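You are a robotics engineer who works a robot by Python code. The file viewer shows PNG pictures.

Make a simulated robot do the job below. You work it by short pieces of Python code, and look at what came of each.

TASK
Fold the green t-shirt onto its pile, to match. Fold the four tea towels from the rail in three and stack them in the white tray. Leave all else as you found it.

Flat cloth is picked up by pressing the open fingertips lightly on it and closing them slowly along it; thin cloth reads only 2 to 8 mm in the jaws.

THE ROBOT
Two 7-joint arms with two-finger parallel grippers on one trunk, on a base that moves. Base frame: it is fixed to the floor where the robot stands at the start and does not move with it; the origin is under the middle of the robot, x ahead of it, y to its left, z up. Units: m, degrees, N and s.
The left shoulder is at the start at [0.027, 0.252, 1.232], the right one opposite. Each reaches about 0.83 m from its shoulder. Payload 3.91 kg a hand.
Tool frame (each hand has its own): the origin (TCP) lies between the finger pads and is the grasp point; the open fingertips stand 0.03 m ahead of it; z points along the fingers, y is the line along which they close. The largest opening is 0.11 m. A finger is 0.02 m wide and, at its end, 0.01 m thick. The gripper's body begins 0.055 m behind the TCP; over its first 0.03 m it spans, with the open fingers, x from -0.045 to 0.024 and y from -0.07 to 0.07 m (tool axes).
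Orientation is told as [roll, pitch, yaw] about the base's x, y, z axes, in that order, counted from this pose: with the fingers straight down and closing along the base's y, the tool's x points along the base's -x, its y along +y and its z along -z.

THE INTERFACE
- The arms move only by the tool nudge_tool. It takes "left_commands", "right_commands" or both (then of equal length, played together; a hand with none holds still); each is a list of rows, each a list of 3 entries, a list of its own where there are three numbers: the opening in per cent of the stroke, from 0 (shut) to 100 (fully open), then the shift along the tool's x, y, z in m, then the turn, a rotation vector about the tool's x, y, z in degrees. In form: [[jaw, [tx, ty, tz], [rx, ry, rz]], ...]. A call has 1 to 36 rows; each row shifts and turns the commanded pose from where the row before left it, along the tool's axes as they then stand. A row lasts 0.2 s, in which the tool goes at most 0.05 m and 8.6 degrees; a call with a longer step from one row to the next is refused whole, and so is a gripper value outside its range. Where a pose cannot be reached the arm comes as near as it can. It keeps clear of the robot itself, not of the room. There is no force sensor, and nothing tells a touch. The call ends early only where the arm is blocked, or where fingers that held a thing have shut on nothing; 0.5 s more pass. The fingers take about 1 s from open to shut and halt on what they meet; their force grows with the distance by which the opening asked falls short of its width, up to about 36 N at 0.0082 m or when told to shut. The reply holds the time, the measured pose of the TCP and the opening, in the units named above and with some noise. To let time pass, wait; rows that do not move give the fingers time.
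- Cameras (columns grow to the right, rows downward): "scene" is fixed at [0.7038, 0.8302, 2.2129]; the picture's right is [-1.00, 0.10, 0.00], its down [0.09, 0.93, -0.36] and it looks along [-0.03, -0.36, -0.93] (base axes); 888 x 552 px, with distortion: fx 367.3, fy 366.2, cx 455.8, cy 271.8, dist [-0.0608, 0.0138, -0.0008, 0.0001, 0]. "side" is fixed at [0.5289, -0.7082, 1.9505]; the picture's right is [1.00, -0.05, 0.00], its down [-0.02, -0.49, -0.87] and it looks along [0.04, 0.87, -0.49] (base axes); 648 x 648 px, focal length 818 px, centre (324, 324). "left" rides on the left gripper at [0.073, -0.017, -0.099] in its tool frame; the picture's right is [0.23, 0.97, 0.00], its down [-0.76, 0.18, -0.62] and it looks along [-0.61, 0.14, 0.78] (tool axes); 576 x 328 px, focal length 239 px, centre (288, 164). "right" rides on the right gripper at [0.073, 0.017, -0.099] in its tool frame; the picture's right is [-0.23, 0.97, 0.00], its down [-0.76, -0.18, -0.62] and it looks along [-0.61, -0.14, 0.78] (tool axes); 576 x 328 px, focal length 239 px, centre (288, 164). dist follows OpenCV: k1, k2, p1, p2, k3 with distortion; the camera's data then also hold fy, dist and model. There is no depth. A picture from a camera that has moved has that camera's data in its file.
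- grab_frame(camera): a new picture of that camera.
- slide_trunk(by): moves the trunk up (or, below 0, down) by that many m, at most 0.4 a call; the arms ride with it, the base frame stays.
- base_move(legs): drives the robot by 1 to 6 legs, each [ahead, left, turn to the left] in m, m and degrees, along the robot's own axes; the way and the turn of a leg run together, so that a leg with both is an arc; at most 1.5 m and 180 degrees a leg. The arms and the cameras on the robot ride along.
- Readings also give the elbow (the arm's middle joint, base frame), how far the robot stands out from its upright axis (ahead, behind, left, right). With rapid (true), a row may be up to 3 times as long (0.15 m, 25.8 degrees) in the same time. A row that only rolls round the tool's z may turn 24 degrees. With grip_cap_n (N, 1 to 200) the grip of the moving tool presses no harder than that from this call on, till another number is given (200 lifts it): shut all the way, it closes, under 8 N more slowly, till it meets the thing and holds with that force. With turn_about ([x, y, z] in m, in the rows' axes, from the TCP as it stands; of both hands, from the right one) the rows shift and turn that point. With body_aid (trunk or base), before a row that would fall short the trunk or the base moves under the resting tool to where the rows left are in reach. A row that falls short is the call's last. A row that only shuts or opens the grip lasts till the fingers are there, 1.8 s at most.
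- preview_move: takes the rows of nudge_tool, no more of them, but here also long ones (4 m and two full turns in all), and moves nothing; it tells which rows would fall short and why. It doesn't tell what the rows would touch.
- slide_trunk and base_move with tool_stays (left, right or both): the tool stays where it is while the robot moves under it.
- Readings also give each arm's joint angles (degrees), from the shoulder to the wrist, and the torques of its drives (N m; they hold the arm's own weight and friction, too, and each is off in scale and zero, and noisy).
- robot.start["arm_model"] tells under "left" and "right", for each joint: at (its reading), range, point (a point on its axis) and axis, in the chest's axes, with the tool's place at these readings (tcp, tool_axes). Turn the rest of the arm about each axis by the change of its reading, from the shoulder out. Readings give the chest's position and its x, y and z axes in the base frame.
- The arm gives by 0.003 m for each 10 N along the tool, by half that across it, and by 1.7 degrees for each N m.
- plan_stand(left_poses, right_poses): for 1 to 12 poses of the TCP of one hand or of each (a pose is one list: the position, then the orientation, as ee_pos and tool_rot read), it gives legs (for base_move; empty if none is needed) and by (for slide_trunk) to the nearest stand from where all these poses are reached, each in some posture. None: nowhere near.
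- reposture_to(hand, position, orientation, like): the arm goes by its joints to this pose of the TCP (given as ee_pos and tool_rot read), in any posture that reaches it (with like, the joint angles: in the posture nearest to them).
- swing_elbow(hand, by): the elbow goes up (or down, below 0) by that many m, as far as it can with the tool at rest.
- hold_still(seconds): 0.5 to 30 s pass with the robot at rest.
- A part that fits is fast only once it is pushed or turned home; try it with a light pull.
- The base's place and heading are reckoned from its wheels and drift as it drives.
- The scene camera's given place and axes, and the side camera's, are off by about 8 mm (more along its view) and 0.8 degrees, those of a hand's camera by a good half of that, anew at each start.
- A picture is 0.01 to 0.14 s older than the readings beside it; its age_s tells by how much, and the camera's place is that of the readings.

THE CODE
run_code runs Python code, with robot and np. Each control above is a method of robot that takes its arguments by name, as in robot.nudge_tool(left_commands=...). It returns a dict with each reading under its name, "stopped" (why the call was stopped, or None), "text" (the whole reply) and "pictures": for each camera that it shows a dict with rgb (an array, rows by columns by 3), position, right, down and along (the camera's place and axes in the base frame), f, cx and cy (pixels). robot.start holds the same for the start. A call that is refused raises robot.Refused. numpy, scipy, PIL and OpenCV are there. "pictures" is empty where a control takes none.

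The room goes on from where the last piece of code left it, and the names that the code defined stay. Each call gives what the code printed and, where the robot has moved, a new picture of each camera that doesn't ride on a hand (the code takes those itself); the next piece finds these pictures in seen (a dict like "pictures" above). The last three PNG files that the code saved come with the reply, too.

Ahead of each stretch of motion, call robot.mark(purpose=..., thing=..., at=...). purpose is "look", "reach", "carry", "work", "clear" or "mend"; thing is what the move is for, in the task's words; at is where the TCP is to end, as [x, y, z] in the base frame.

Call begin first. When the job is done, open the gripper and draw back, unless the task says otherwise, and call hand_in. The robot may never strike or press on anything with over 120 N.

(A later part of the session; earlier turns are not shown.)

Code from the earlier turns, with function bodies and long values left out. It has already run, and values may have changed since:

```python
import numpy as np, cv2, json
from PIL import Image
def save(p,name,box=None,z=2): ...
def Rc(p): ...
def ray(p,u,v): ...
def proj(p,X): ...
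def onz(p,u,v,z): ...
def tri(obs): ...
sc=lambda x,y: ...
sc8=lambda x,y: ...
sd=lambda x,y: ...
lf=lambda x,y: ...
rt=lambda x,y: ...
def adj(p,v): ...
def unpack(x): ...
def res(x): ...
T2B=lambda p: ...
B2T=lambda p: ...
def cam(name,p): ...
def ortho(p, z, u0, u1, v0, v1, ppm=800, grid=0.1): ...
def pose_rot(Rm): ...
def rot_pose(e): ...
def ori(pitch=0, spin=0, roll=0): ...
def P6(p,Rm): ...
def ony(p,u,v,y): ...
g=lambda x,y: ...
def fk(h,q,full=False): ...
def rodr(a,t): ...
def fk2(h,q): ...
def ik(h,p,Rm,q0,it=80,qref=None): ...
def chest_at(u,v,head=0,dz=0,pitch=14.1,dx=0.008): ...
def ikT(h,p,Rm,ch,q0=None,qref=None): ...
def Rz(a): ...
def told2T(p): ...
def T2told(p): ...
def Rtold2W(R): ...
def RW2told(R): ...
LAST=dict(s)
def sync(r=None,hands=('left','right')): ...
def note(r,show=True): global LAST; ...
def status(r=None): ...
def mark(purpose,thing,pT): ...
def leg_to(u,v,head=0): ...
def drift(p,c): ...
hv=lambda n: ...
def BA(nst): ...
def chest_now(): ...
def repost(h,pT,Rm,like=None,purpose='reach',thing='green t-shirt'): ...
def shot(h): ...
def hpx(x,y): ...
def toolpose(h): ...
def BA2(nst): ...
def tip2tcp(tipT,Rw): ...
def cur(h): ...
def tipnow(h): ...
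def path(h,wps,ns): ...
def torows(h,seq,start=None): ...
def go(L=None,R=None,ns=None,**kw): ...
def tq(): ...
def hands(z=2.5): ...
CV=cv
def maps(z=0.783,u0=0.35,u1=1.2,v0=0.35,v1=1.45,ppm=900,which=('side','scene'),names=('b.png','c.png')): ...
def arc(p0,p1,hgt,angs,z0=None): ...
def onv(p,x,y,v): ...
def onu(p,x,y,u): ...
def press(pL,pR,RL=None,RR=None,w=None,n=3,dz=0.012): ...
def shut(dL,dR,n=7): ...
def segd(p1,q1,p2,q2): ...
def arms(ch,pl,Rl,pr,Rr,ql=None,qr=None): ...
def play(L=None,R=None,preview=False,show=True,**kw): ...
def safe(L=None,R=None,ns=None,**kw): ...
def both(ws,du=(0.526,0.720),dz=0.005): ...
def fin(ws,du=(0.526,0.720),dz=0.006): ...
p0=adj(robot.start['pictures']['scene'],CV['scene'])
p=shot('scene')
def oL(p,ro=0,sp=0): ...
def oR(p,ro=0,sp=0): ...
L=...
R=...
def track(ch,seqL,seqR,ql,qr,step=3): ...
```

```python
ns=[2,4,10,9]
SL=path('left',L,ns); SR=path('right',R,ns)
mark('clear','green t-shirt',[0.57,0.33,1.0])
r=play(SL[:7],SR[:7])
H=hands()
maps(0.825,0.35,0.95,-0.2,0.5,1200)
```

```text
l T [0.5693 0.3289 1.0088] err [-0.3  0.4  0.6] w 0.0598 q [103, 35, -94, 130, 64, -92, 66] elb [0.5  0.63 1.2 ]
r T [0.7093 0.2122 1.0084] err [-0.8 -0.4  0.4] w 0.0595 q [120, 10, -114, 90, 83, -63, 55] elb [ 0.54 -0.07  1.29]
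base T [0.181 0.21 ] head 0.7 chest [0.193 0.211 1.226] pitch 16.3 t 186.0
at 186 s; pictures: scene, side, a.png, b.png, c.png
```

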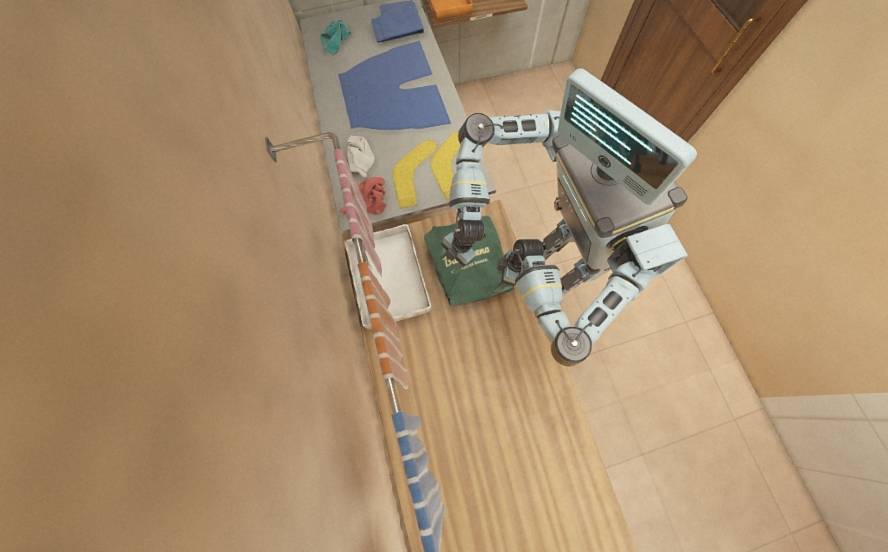

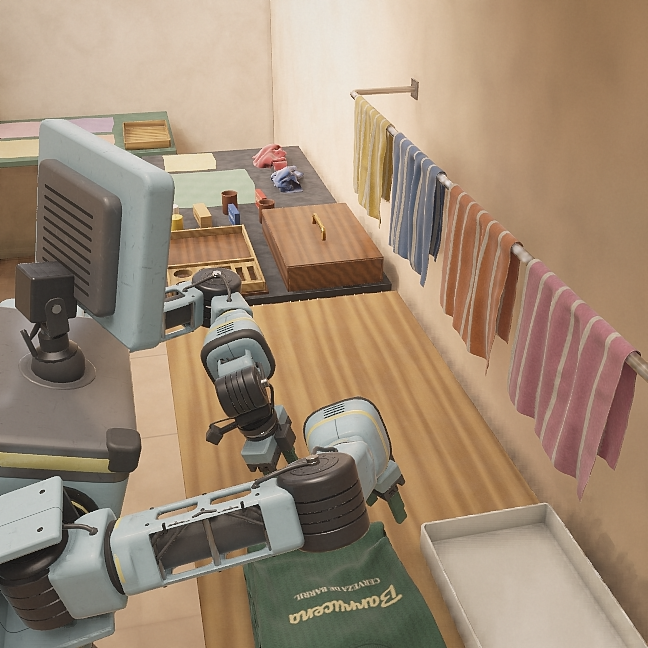

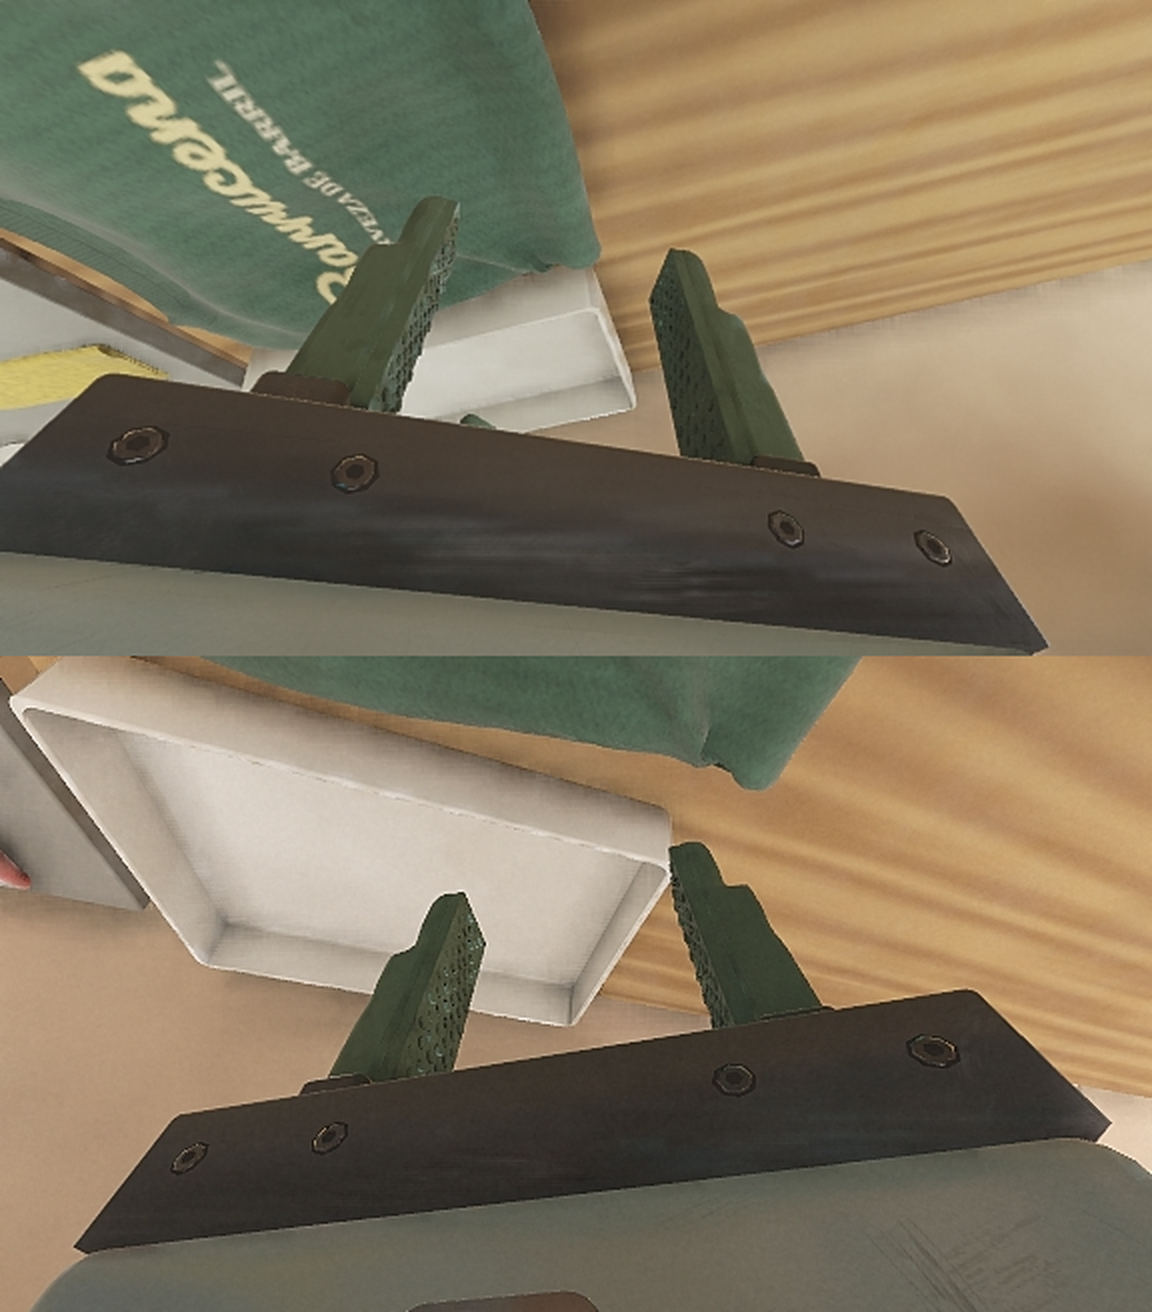

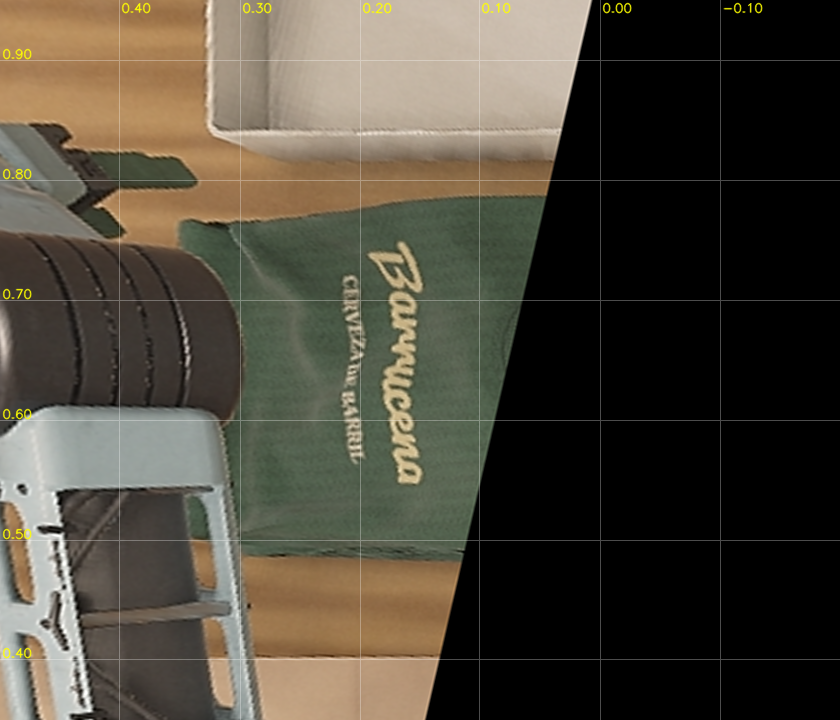

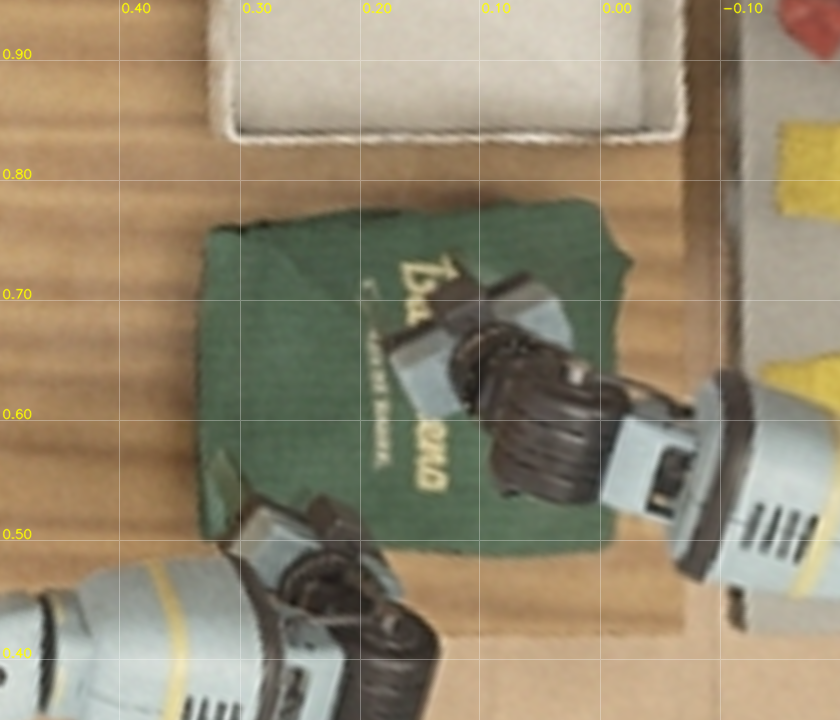

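```python
mark('reach','pink tea towel',[0.76,0.29,1.07])
r=play(SL[7:],SR[7:],preview=True)
if 'every row' in r['text']:
    r=play(SL[7:],SR[7:])
    H=hands()
    maps(0.825,0.35,0.95,-0.2,0.5,1200)
```

```text
rows 18 max step 0.0167 7.6 every row is in reach
l T [0.7585 0.29   1.0688] err [-0.3 -0.1  0. ] w 0.0696 q [93, 12, -125, 79, -52, -107, 39] elb [0.53 0.51 1.13]
r T [0.7584 0.0507 1.0691] err [-0.5  0.6  0.3] w 0.0696 q [91, 26, -121, 86, -61, -103, 41] elb [ 0.51 -0.16  1.13]
base T [0.181 0.21 ] head 0.7 chest [0.193 0.211 1.227] pitch 16.1 t 190.3
at 190 s; pictures: scene, side, a.png, b.png, c.png
```

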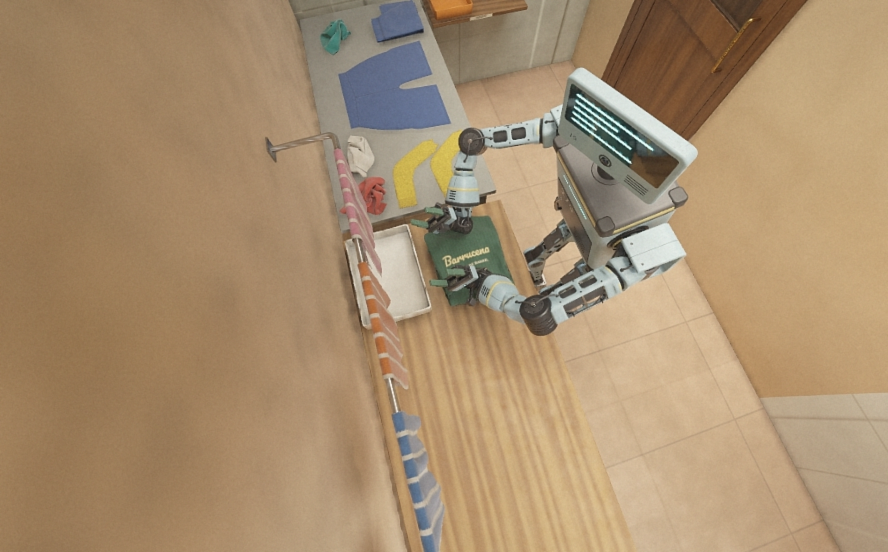

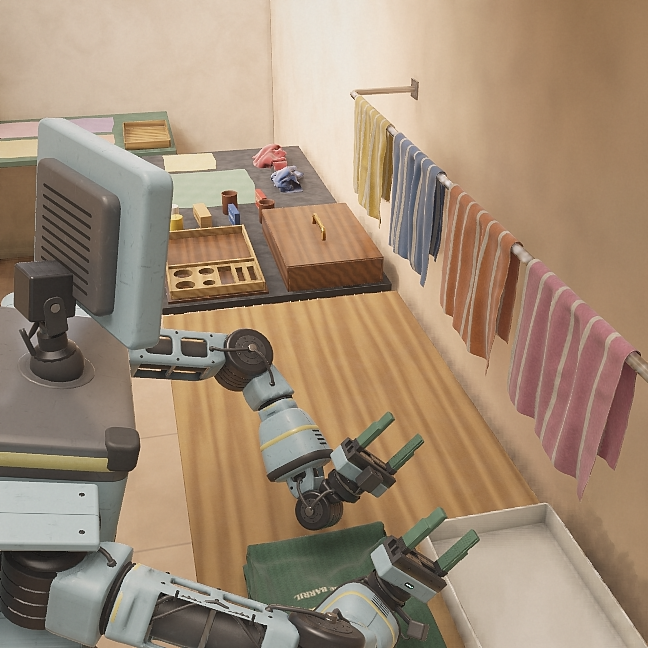

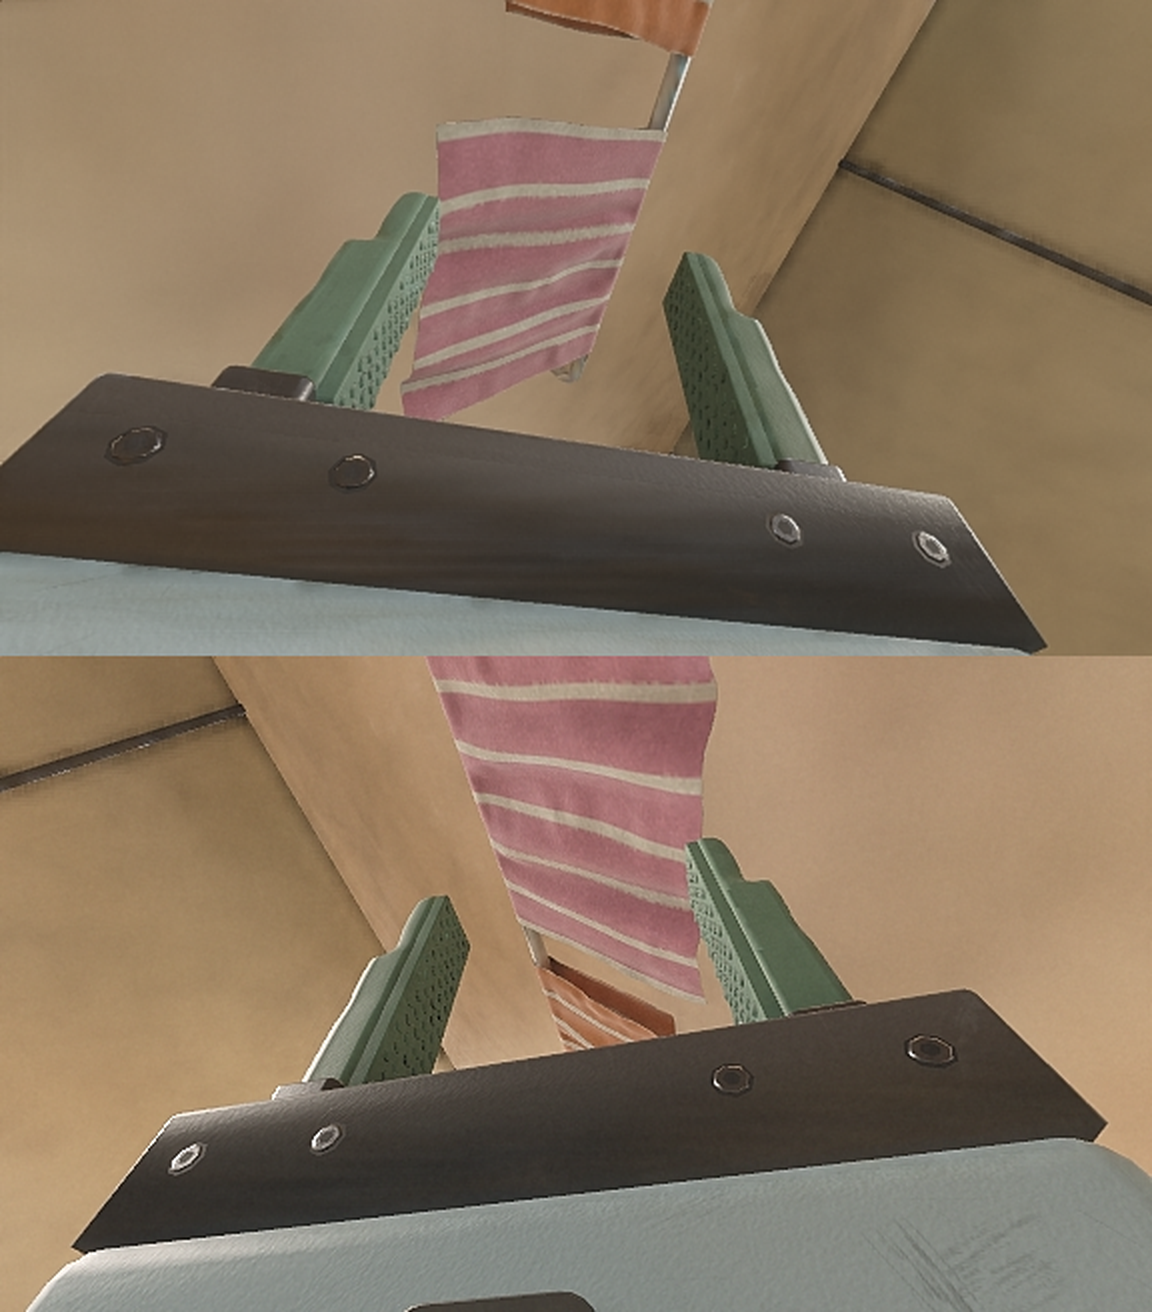

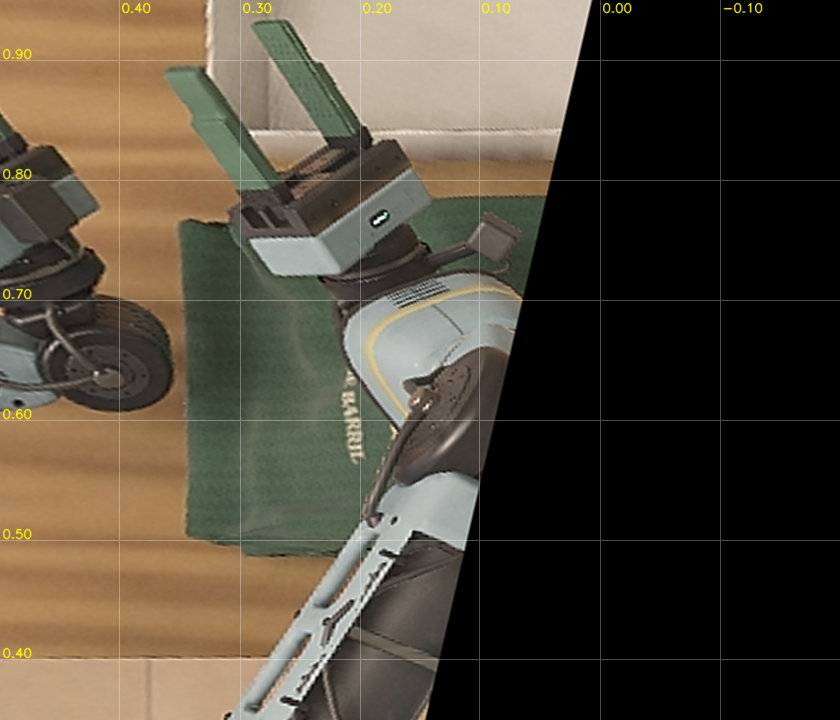

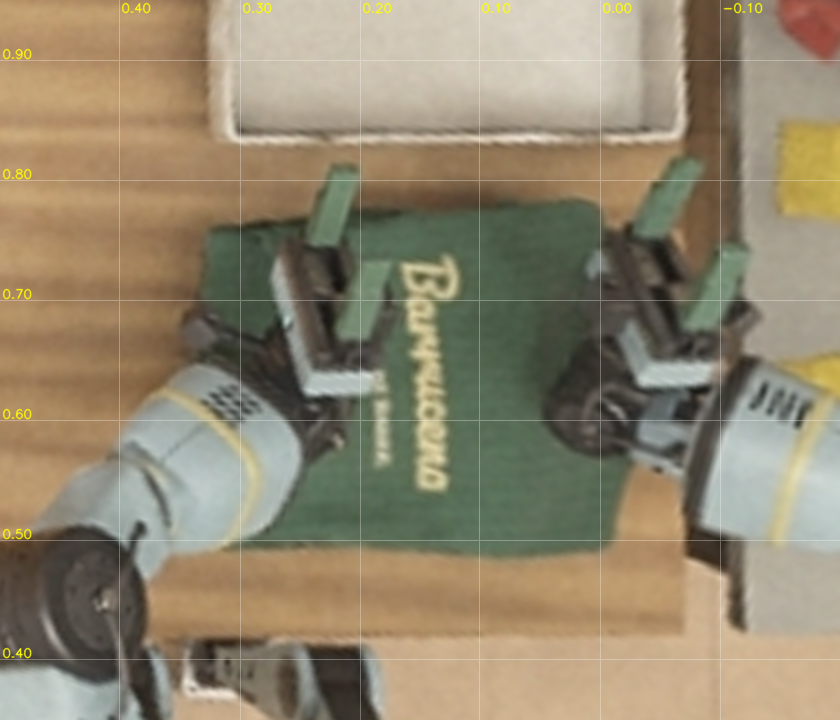

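```python
S={c:shot(c) for c in('left','right','side','scene')}
def crop(p,name,box,z,step=10):
    im=Image.fromarray(p['rgb']).crop(box); im=np.array(im.resize((im.width*z,im.height*z),Image.BICUBIC))
    for x in range((box[0]//step+1)*step,box[2],step):
        X=int((x-box[0]+.5)*z); cv2.line(im,(X,0),(X,6),(255,255,0),1)
        if x%(2*step)==0: cv2.putText(im,str(x),(X-12,18),0,.4,(255,255,0),1,cv2.LINE_AA)
    for y in range((box[1]//step+1)*step,box[3],step):
        Y=int((y-box[1]+.5)*z); cv2.line(im,(0,Y),(6,Y),(255,255,0),1)
        if y%(2*step)==0: cv2.putText(im,str(y),(8,Y+4),0,.4,(255,255,0),1,cv2.LINE_AA)
    Image.fromarray(im).save(name)
crop(S['left'],'a.png',(180,40,360,220),5)
crop(S['right'],'b.png',(220,0,400,190),5)
crop(S['side'],'c.png',(480,330,648,510),5)
```

```text
at 190 s; pictures: a.png, b.png, c.png
```

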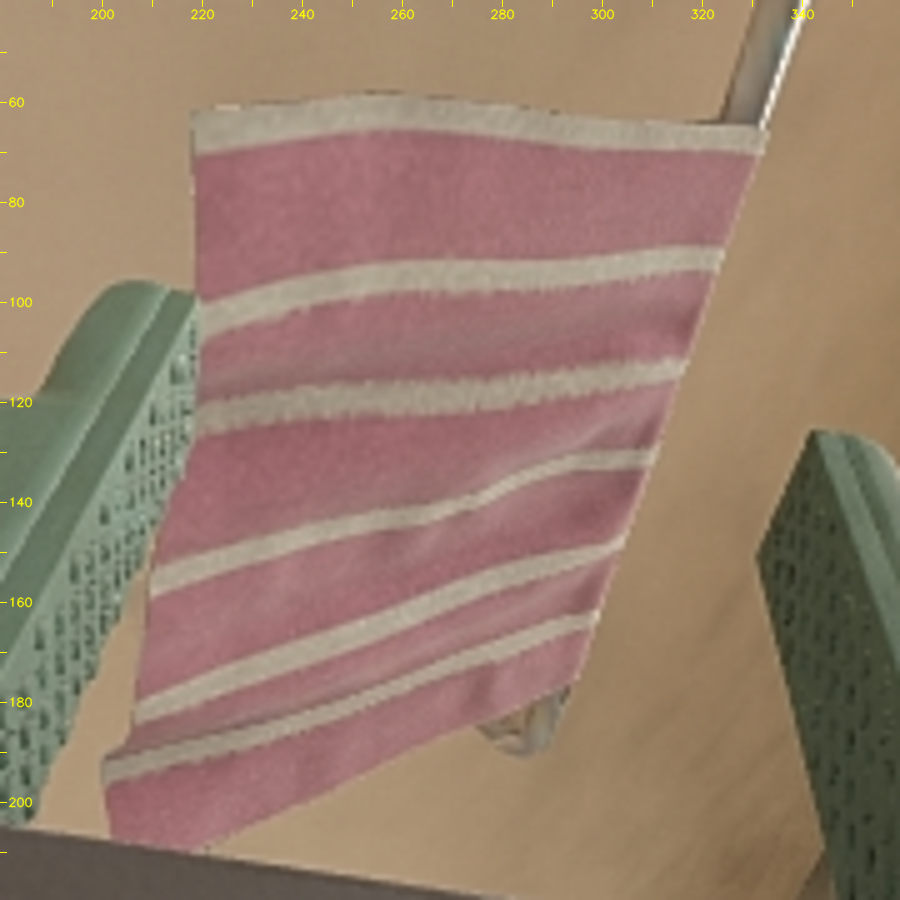

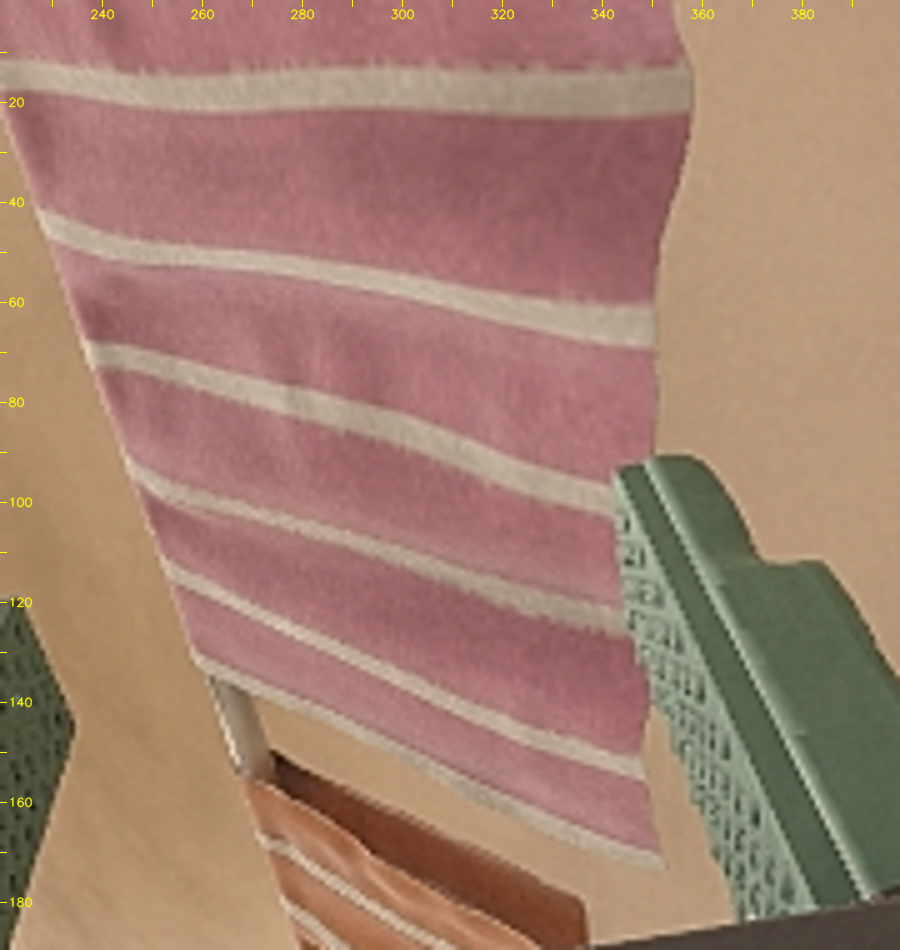

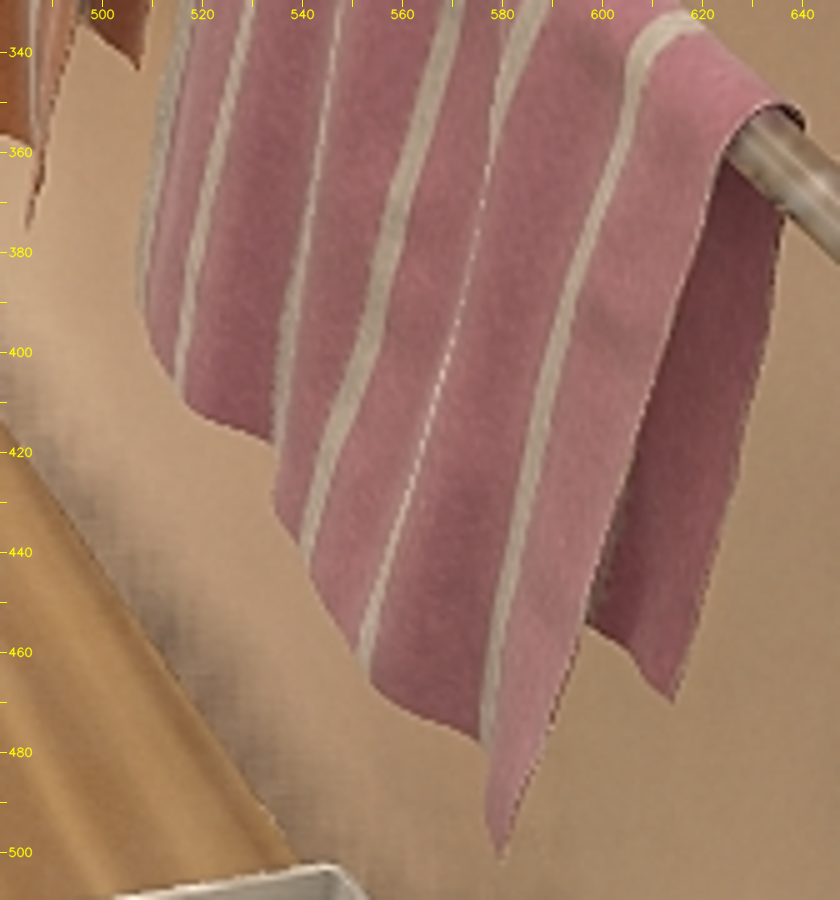

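```python
pts={'cornerL':dict(left=(218,62),right=(352.5,173),side=(508,391)),
's1':dict(left=(220,104),right=(348.5,153.5),side=(515.5,408)),
's3':dict(left=(210,156),side=(540.5,442)),
's4':dict(left=(206.5,182),right=(350.5,65),side=(552,463)),
's5':dict(left=(200.5,193),right=(358,19),side=(577,479)),
}
for k,d in pts.items():
    X,e=tri([(S[c],*xy) for c,xy in d.items()]); print(k,np.round(B2T(X),4),e)
    if 'right' in d:
        X,e=tri([(S[c],*xy) for c,xy in d.items() if c!='side']); print('   hands only',np.round(B2T(X),4),e)
for z in (1.145,1.15,1.155): print(z,np.round(B2T(onz(S['side'],580,501,z)),4), np.round(B2T(onz(S['side'],577,479,z)),4), np.round(B2T(onz(S['side'],576.5,491,z)),4))
print('back corner',np.round(onv(S['side'],614.5,470,-0.022),4))
```

```text
cornerL [0.9497 0.2614 1.1621] [array([1.9, 0.9]), array([ 2.1, -0.6]), array([-0.9, -0.7])]
   hands only [0.9489 0.2621 1.1623] [array([2.5, 0.5]), array([ 1.8, -0. ])]
s1 [0.9409 0.2124 1.1615] [array([ 1.1, -0.1]), array([ 1.5, -1.1]), array([-1. , -0.2])]
   hands only [0.9391 0.2129 1.1608] [array([1.5, 0.2]), array([ 1.2, -0.1])]
s3 [0.9466 0.1263 1.1534] [array([ 0.8, -0.9]), array([0.1, 1.1])]
s4 [0.9423 0.0789 1.149 ] [array([ 2.2, -1.5]), array([ 1.7, -0.6]), array([-0.3,  1.9])]
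   hands only [0.9401 0.0782 1.1468] [array([1.7, 0.1]), array([ 2.3, -0.3])]
s5 [0.9609 0.0364 1.1493] [array([ 1.8, -1.6]), array([ 1.3, -0.5]), array([-0.3,  2.1])]
   hands only [0.9584 0.036  1.1468] [array([1.3, 0. ]), array([ 2. , -0.4])]
1.145 [9.476e-01 4.000e-04 1.145e+00] [0.9666 0.0449 1.145 ] [0.9531 0.0209 1.145 ]
1.15 [ 0.9442 -0.0045  1.15  ] [0.963  0.0397 1.15  ] [0.9496 0.0159 1.15  ]
1.155 [ 0.9407 -0.0094  1.155 ] [0.9594 0.0345 1.155 ] [0.9461 0.0109 1.155 ]
back corner [ 0.9757 -0.022   1.2148]
at 190 s; pictures: none, as the robot has not moved
```

```python
def nrm(p): # closing axis (toward the far finger) for a pitch p
    return np.array([-np.cos(np.radians(p)),0,-np.sin(np.radians(p))]) if p>90 else np.array([np.cos(np.radians(p)),0,np.sin(np.radians(p))])
def fdir(p): return np.array([np.sin(np.radians(p)),0,-np.cos(np.radians(p))])
PL=np.array([0.949,0.244,1.162+0.025]); PR=np.array([0.953,0.014,1.147+0.025])
mark('reach','pink tea towel',PL-0.03*fdir(140))
r=robot.base_move(legs=[leg_to(0.24,0.17,0)]); note(r,False); sync(r); status(r)
w=0.05
gL=PL+nrm(140)*w/2; gR=PR+nrm(140)*w/2
L=[(gL-0.05*fdir(140),oL(140),w),(gL,None,None)]; R=[(gR-0.05*fdir(140),oR(140),w),(gR,None,None)]
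r=safe(L,R,[4,3])
H=hands()
```

```text
l T [0.8187 0.2426 1.0683] err [0. 0. 0.] w 0.0696 q [93, 12, -125, 79, -52, -106, 39] elb [0.59 0.47 1.13]
r T [0.8153 0.0027 1.0685] err [0. 0. 0.] w 0.0696 q [91, 26, -121, 86, -61, -103, 41] elb [ 0.56 -0.21  1.13]
base T [0.235 0.168] head -0.3 chest [0.252 0.17  1.227] pitch 16.1 t 191.7
rows 7 max step 0.0338 1.3 every row is in reach
l T [0.9481 0.2445 1.148 ] err [-0.9  0.4  0.1] w 0.0502 q [92, 1, -114, 40, -56, -83, 55] elb [0.59 0.4  1.13]
r T [0.9521 0.0149 1.1332] err [-0.9  0.7  0.3] w 0.0504 q [91, 11, -111, 44, -62, -83, 59] elb [ 0.59 -0.12  1.12]
base T [0.235 0.168] head -0.3 chest [0.251 0.171 1.227] pitch 16.0 t 193.6
at 194 s; pictures: scene, side, a.png
```

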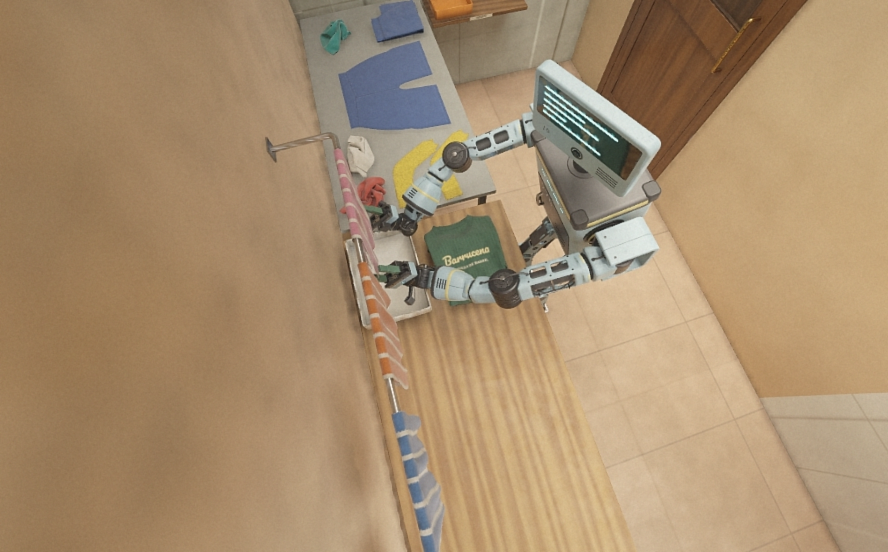

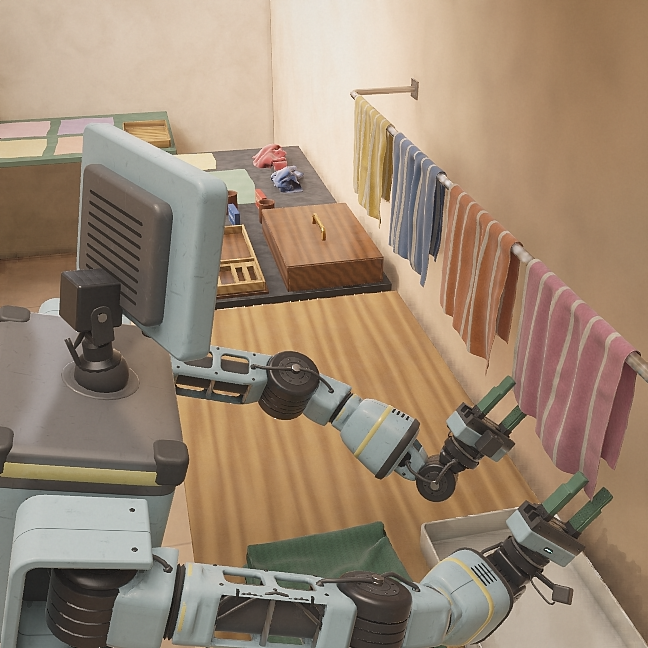

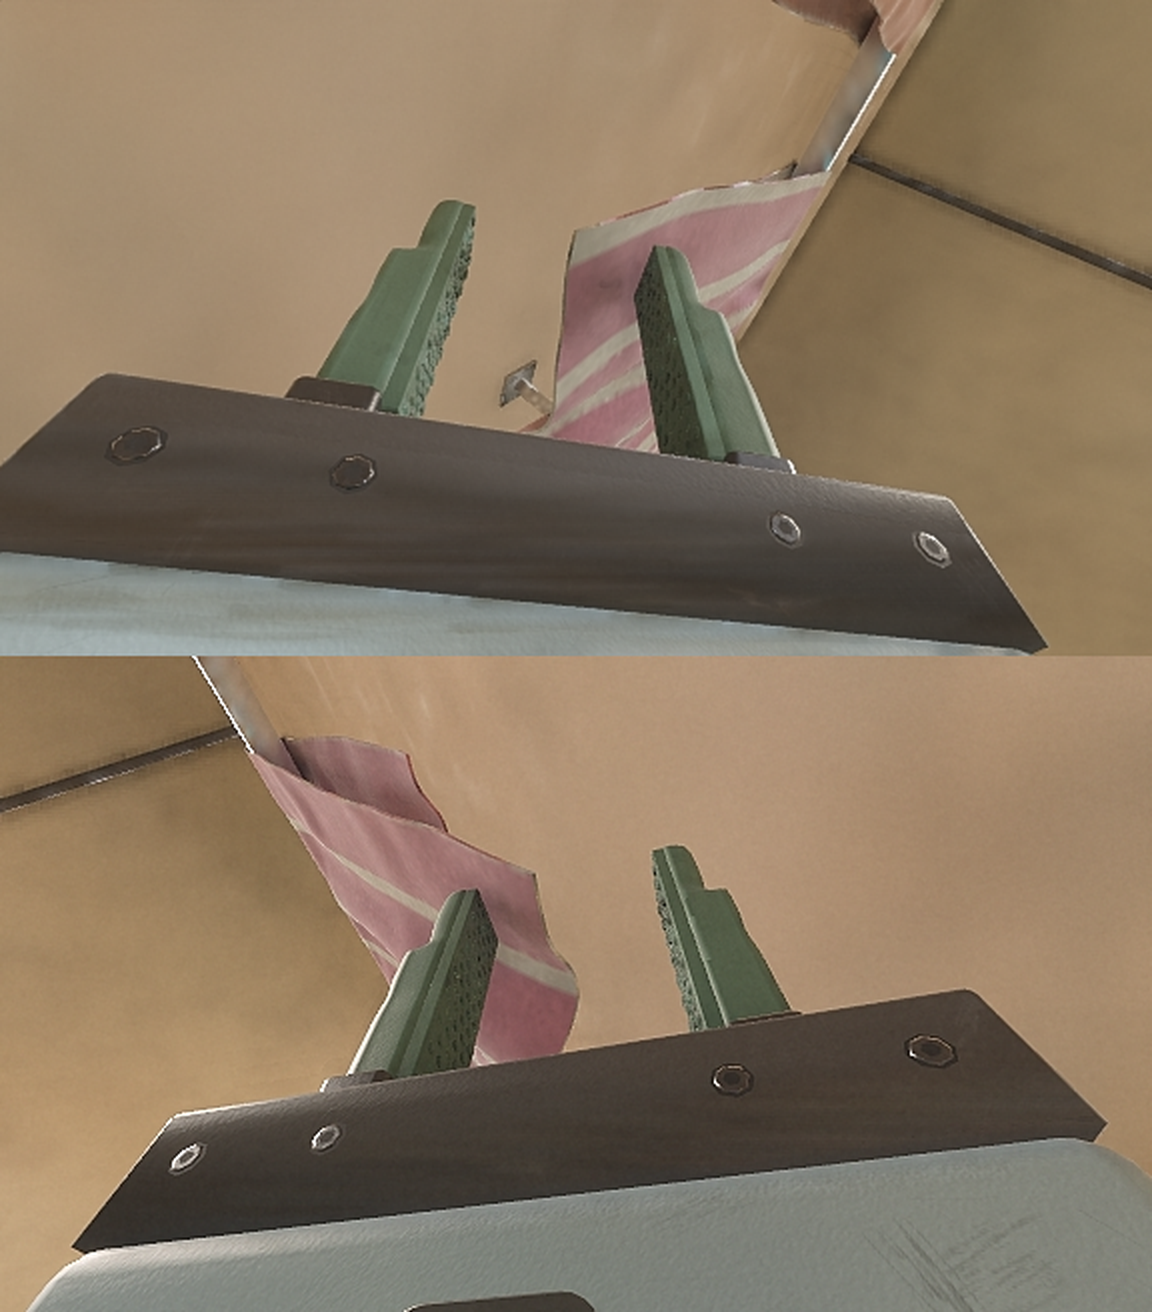

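```python
r=shut(-nrm(140)*0.024,-nrm(140)*0.024,n=6)
H=hands()
```

```text
l T [0.9296 0.2447 1.1636] err [-1.   0.6  0.2] w 0.0019 q [96, 6, -115, 53, -54, -87, 49] elb [0.6  0.43 1.15]
r T [0.9337 0.0148 1.1488] err [-0.9  0.7  0.4] w 0.0019 q [94, 15, -113, 56, -60, -86, 54] elb [ 0.59 -0.14  1.14]
base T [0.235 0.168] head -0.3 chest [0.251 0.171 1.227] pitch 16.0 t 196.3
at 197 s; pictures: scene, side, a.png
```

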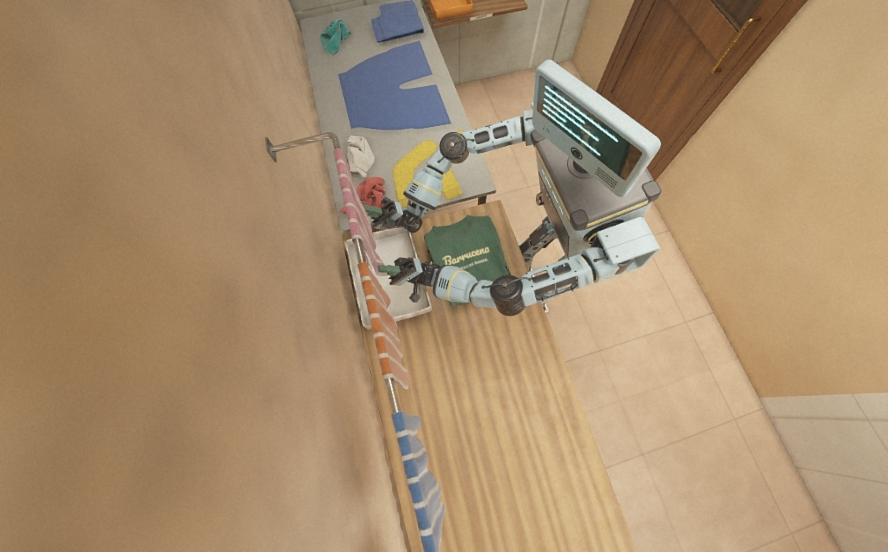

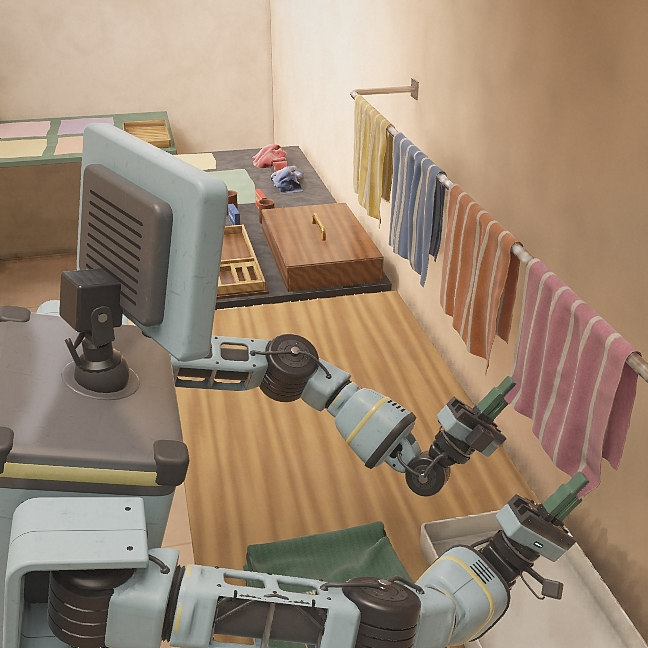

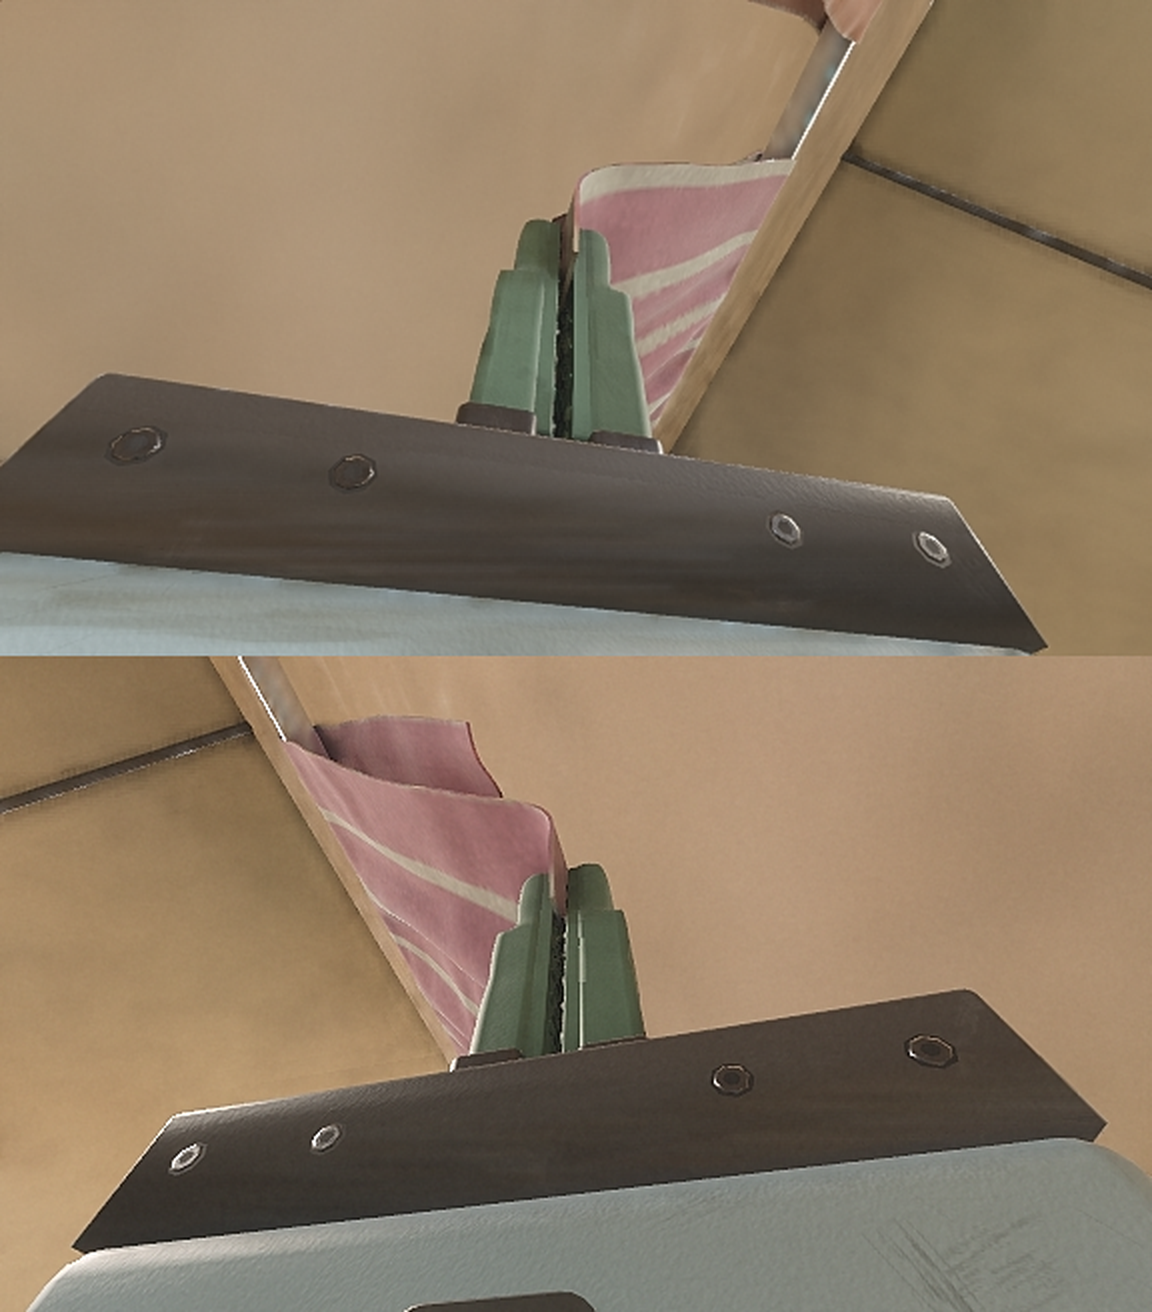

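```python
def two(ws,vc,hw=0.118,dzr=0.005):
    # ws: (u,z,pitch,opening)
    return [([u,vc+hw,z],oL(p),w) for u,z,p,w in ws],[([u,vc-hw,z+dzr],oR(p),w) for u,z,p,w in ws]
for ws,ns in [([(0.85,1.26,112,None),(0.74,1.37,78,None),(0.65,1.45,45,None)],[4,5,5]),
              ([(0.85,1.26,112,None),(0.74,1.37,85,None),(0.66,1.48,60,None)],[4,4,4]),
              ([(0.85,1.25,112,None),(0.73,1.33,75,None),(0.63,1.38,40,None)],[4,5,5])]:
    L,R=two(ws,0.13)
    go(L,R,ns,preview=True)
L,R=two([(0.85,1.26,112,None),(0.74,1.37,78,None),(0.65,1.45,45,None)],0.13)
track(chest_now(),path('left',L,[4,5,5]),path('right',R,[4,5,5]),LAST['left_joint angles'],LAST['right_joint angles'])
```

```text
rows 14 max step 0.04 7.0 every row is in reach
rows 12 max step 0.0434 7.0 every row is in reach
rows 14 max step 0.0386 7.4 every row is in reach
2 [0.87 0.25 1.24] [107, 23, -107, 100, -32, -87, 20] e0.000 el[0.59 0.53 1.22] [108, 35, -107, 106, -36, -81, 23] e0.000 el[ 0.55 -0.25  1.22]
5 [0.8  0.25 1.3 ] [118, 28, -93, 121, 2, -93, 3] e0.000 el[0.57 0.56 1.29] [122, 43, -96, 128, 3, -83, 4] e0.000 el[ 0.52 -0.29  1.29]
8 [0.74 0.25 1.37] [129, 27, -75, 121, 41, -102, -7] e0.000 el[0.55 0.55 1.35] [137, 43, -83, 127, 48, -89, -7] e0.000 el[ 0.49 -0.29  1.36]
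11 [0.68 0.25 1.42] [137, 21, -62, 107, 69, -112, -13] e0.000 el[0.54 0.52 1.4 ] [147, 38, -74, 112, 80, -99, -18] e0.000 el[ 0.47 -0.27  1.41]
13 [0.65 0.25 1.45] [147, 20, -66, 94, 88, -113, -15] e0.000 el[0.5  0.51 1.45] [152, 33, -71, 99, 94, -108, -23] e0.000 el[ 0.46 -0.24  1.44]
at 197 s; pictures: scene, side
```

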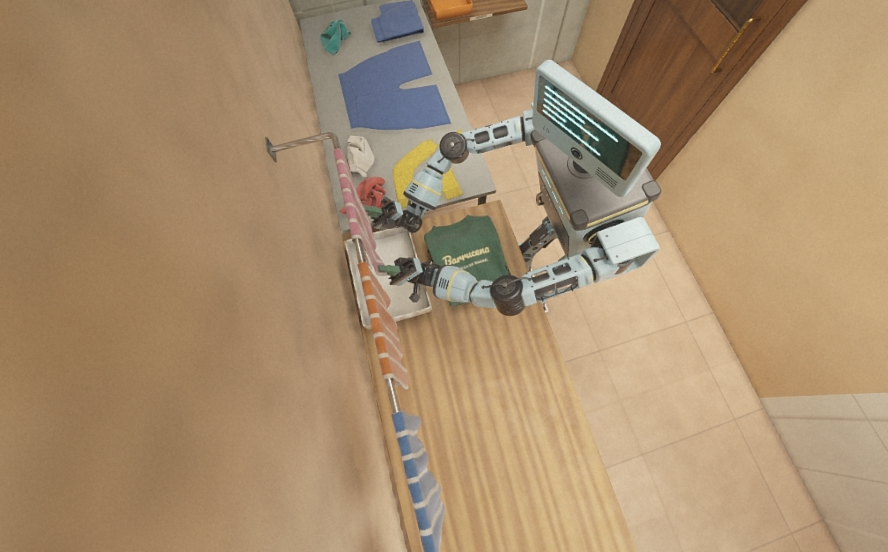

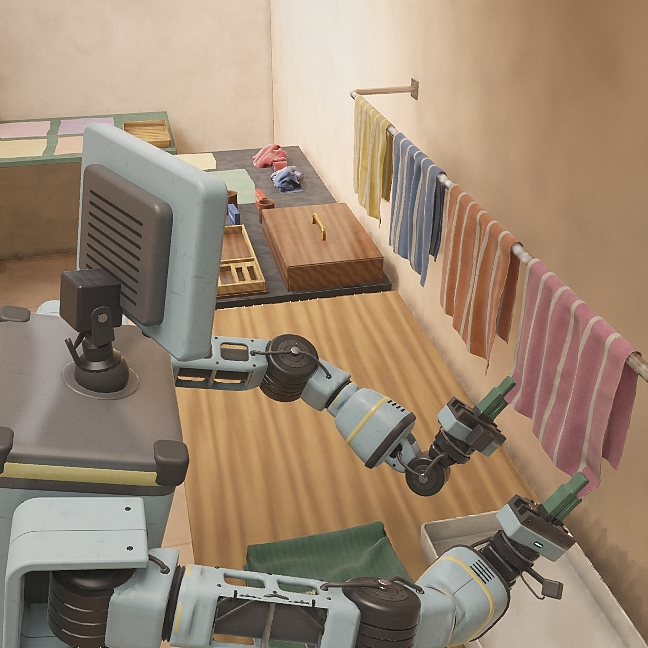

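```python
PULL=[(0.85,1.25,112,None),(0.73,1.335,77,None),(0.625,1.39,45,None)]
mark('carry','pink tea towel',[0.61,0.25,1.41])
L,R=two(PULL,0.13)
r=safe(L,R,[4,5,6])
H=hands()
```

```text
rows 15 max step 0.0384 7.0 every row is in reach
l T [0.6021 0.2484 1.4127] err [-1.7  0.1  1.5] w 0.0019 q [151, 26, -74, 110, 96, -105, -5] elb [0.49 0.54 1.45]
r T [0.6023 0.0123 1.4167] err [-1.6  0.   0.5] w 0.0019 q [149, 38, -70, 115, 96, -107, -13] elb [ 0.47 -0.27  1.42]
base T [0.235 0.168] head -0.3 chest [0.251 0.171 1.227] pitch 16.1 t 200.2
at 201 s; pictures: scene, side, a.png
```

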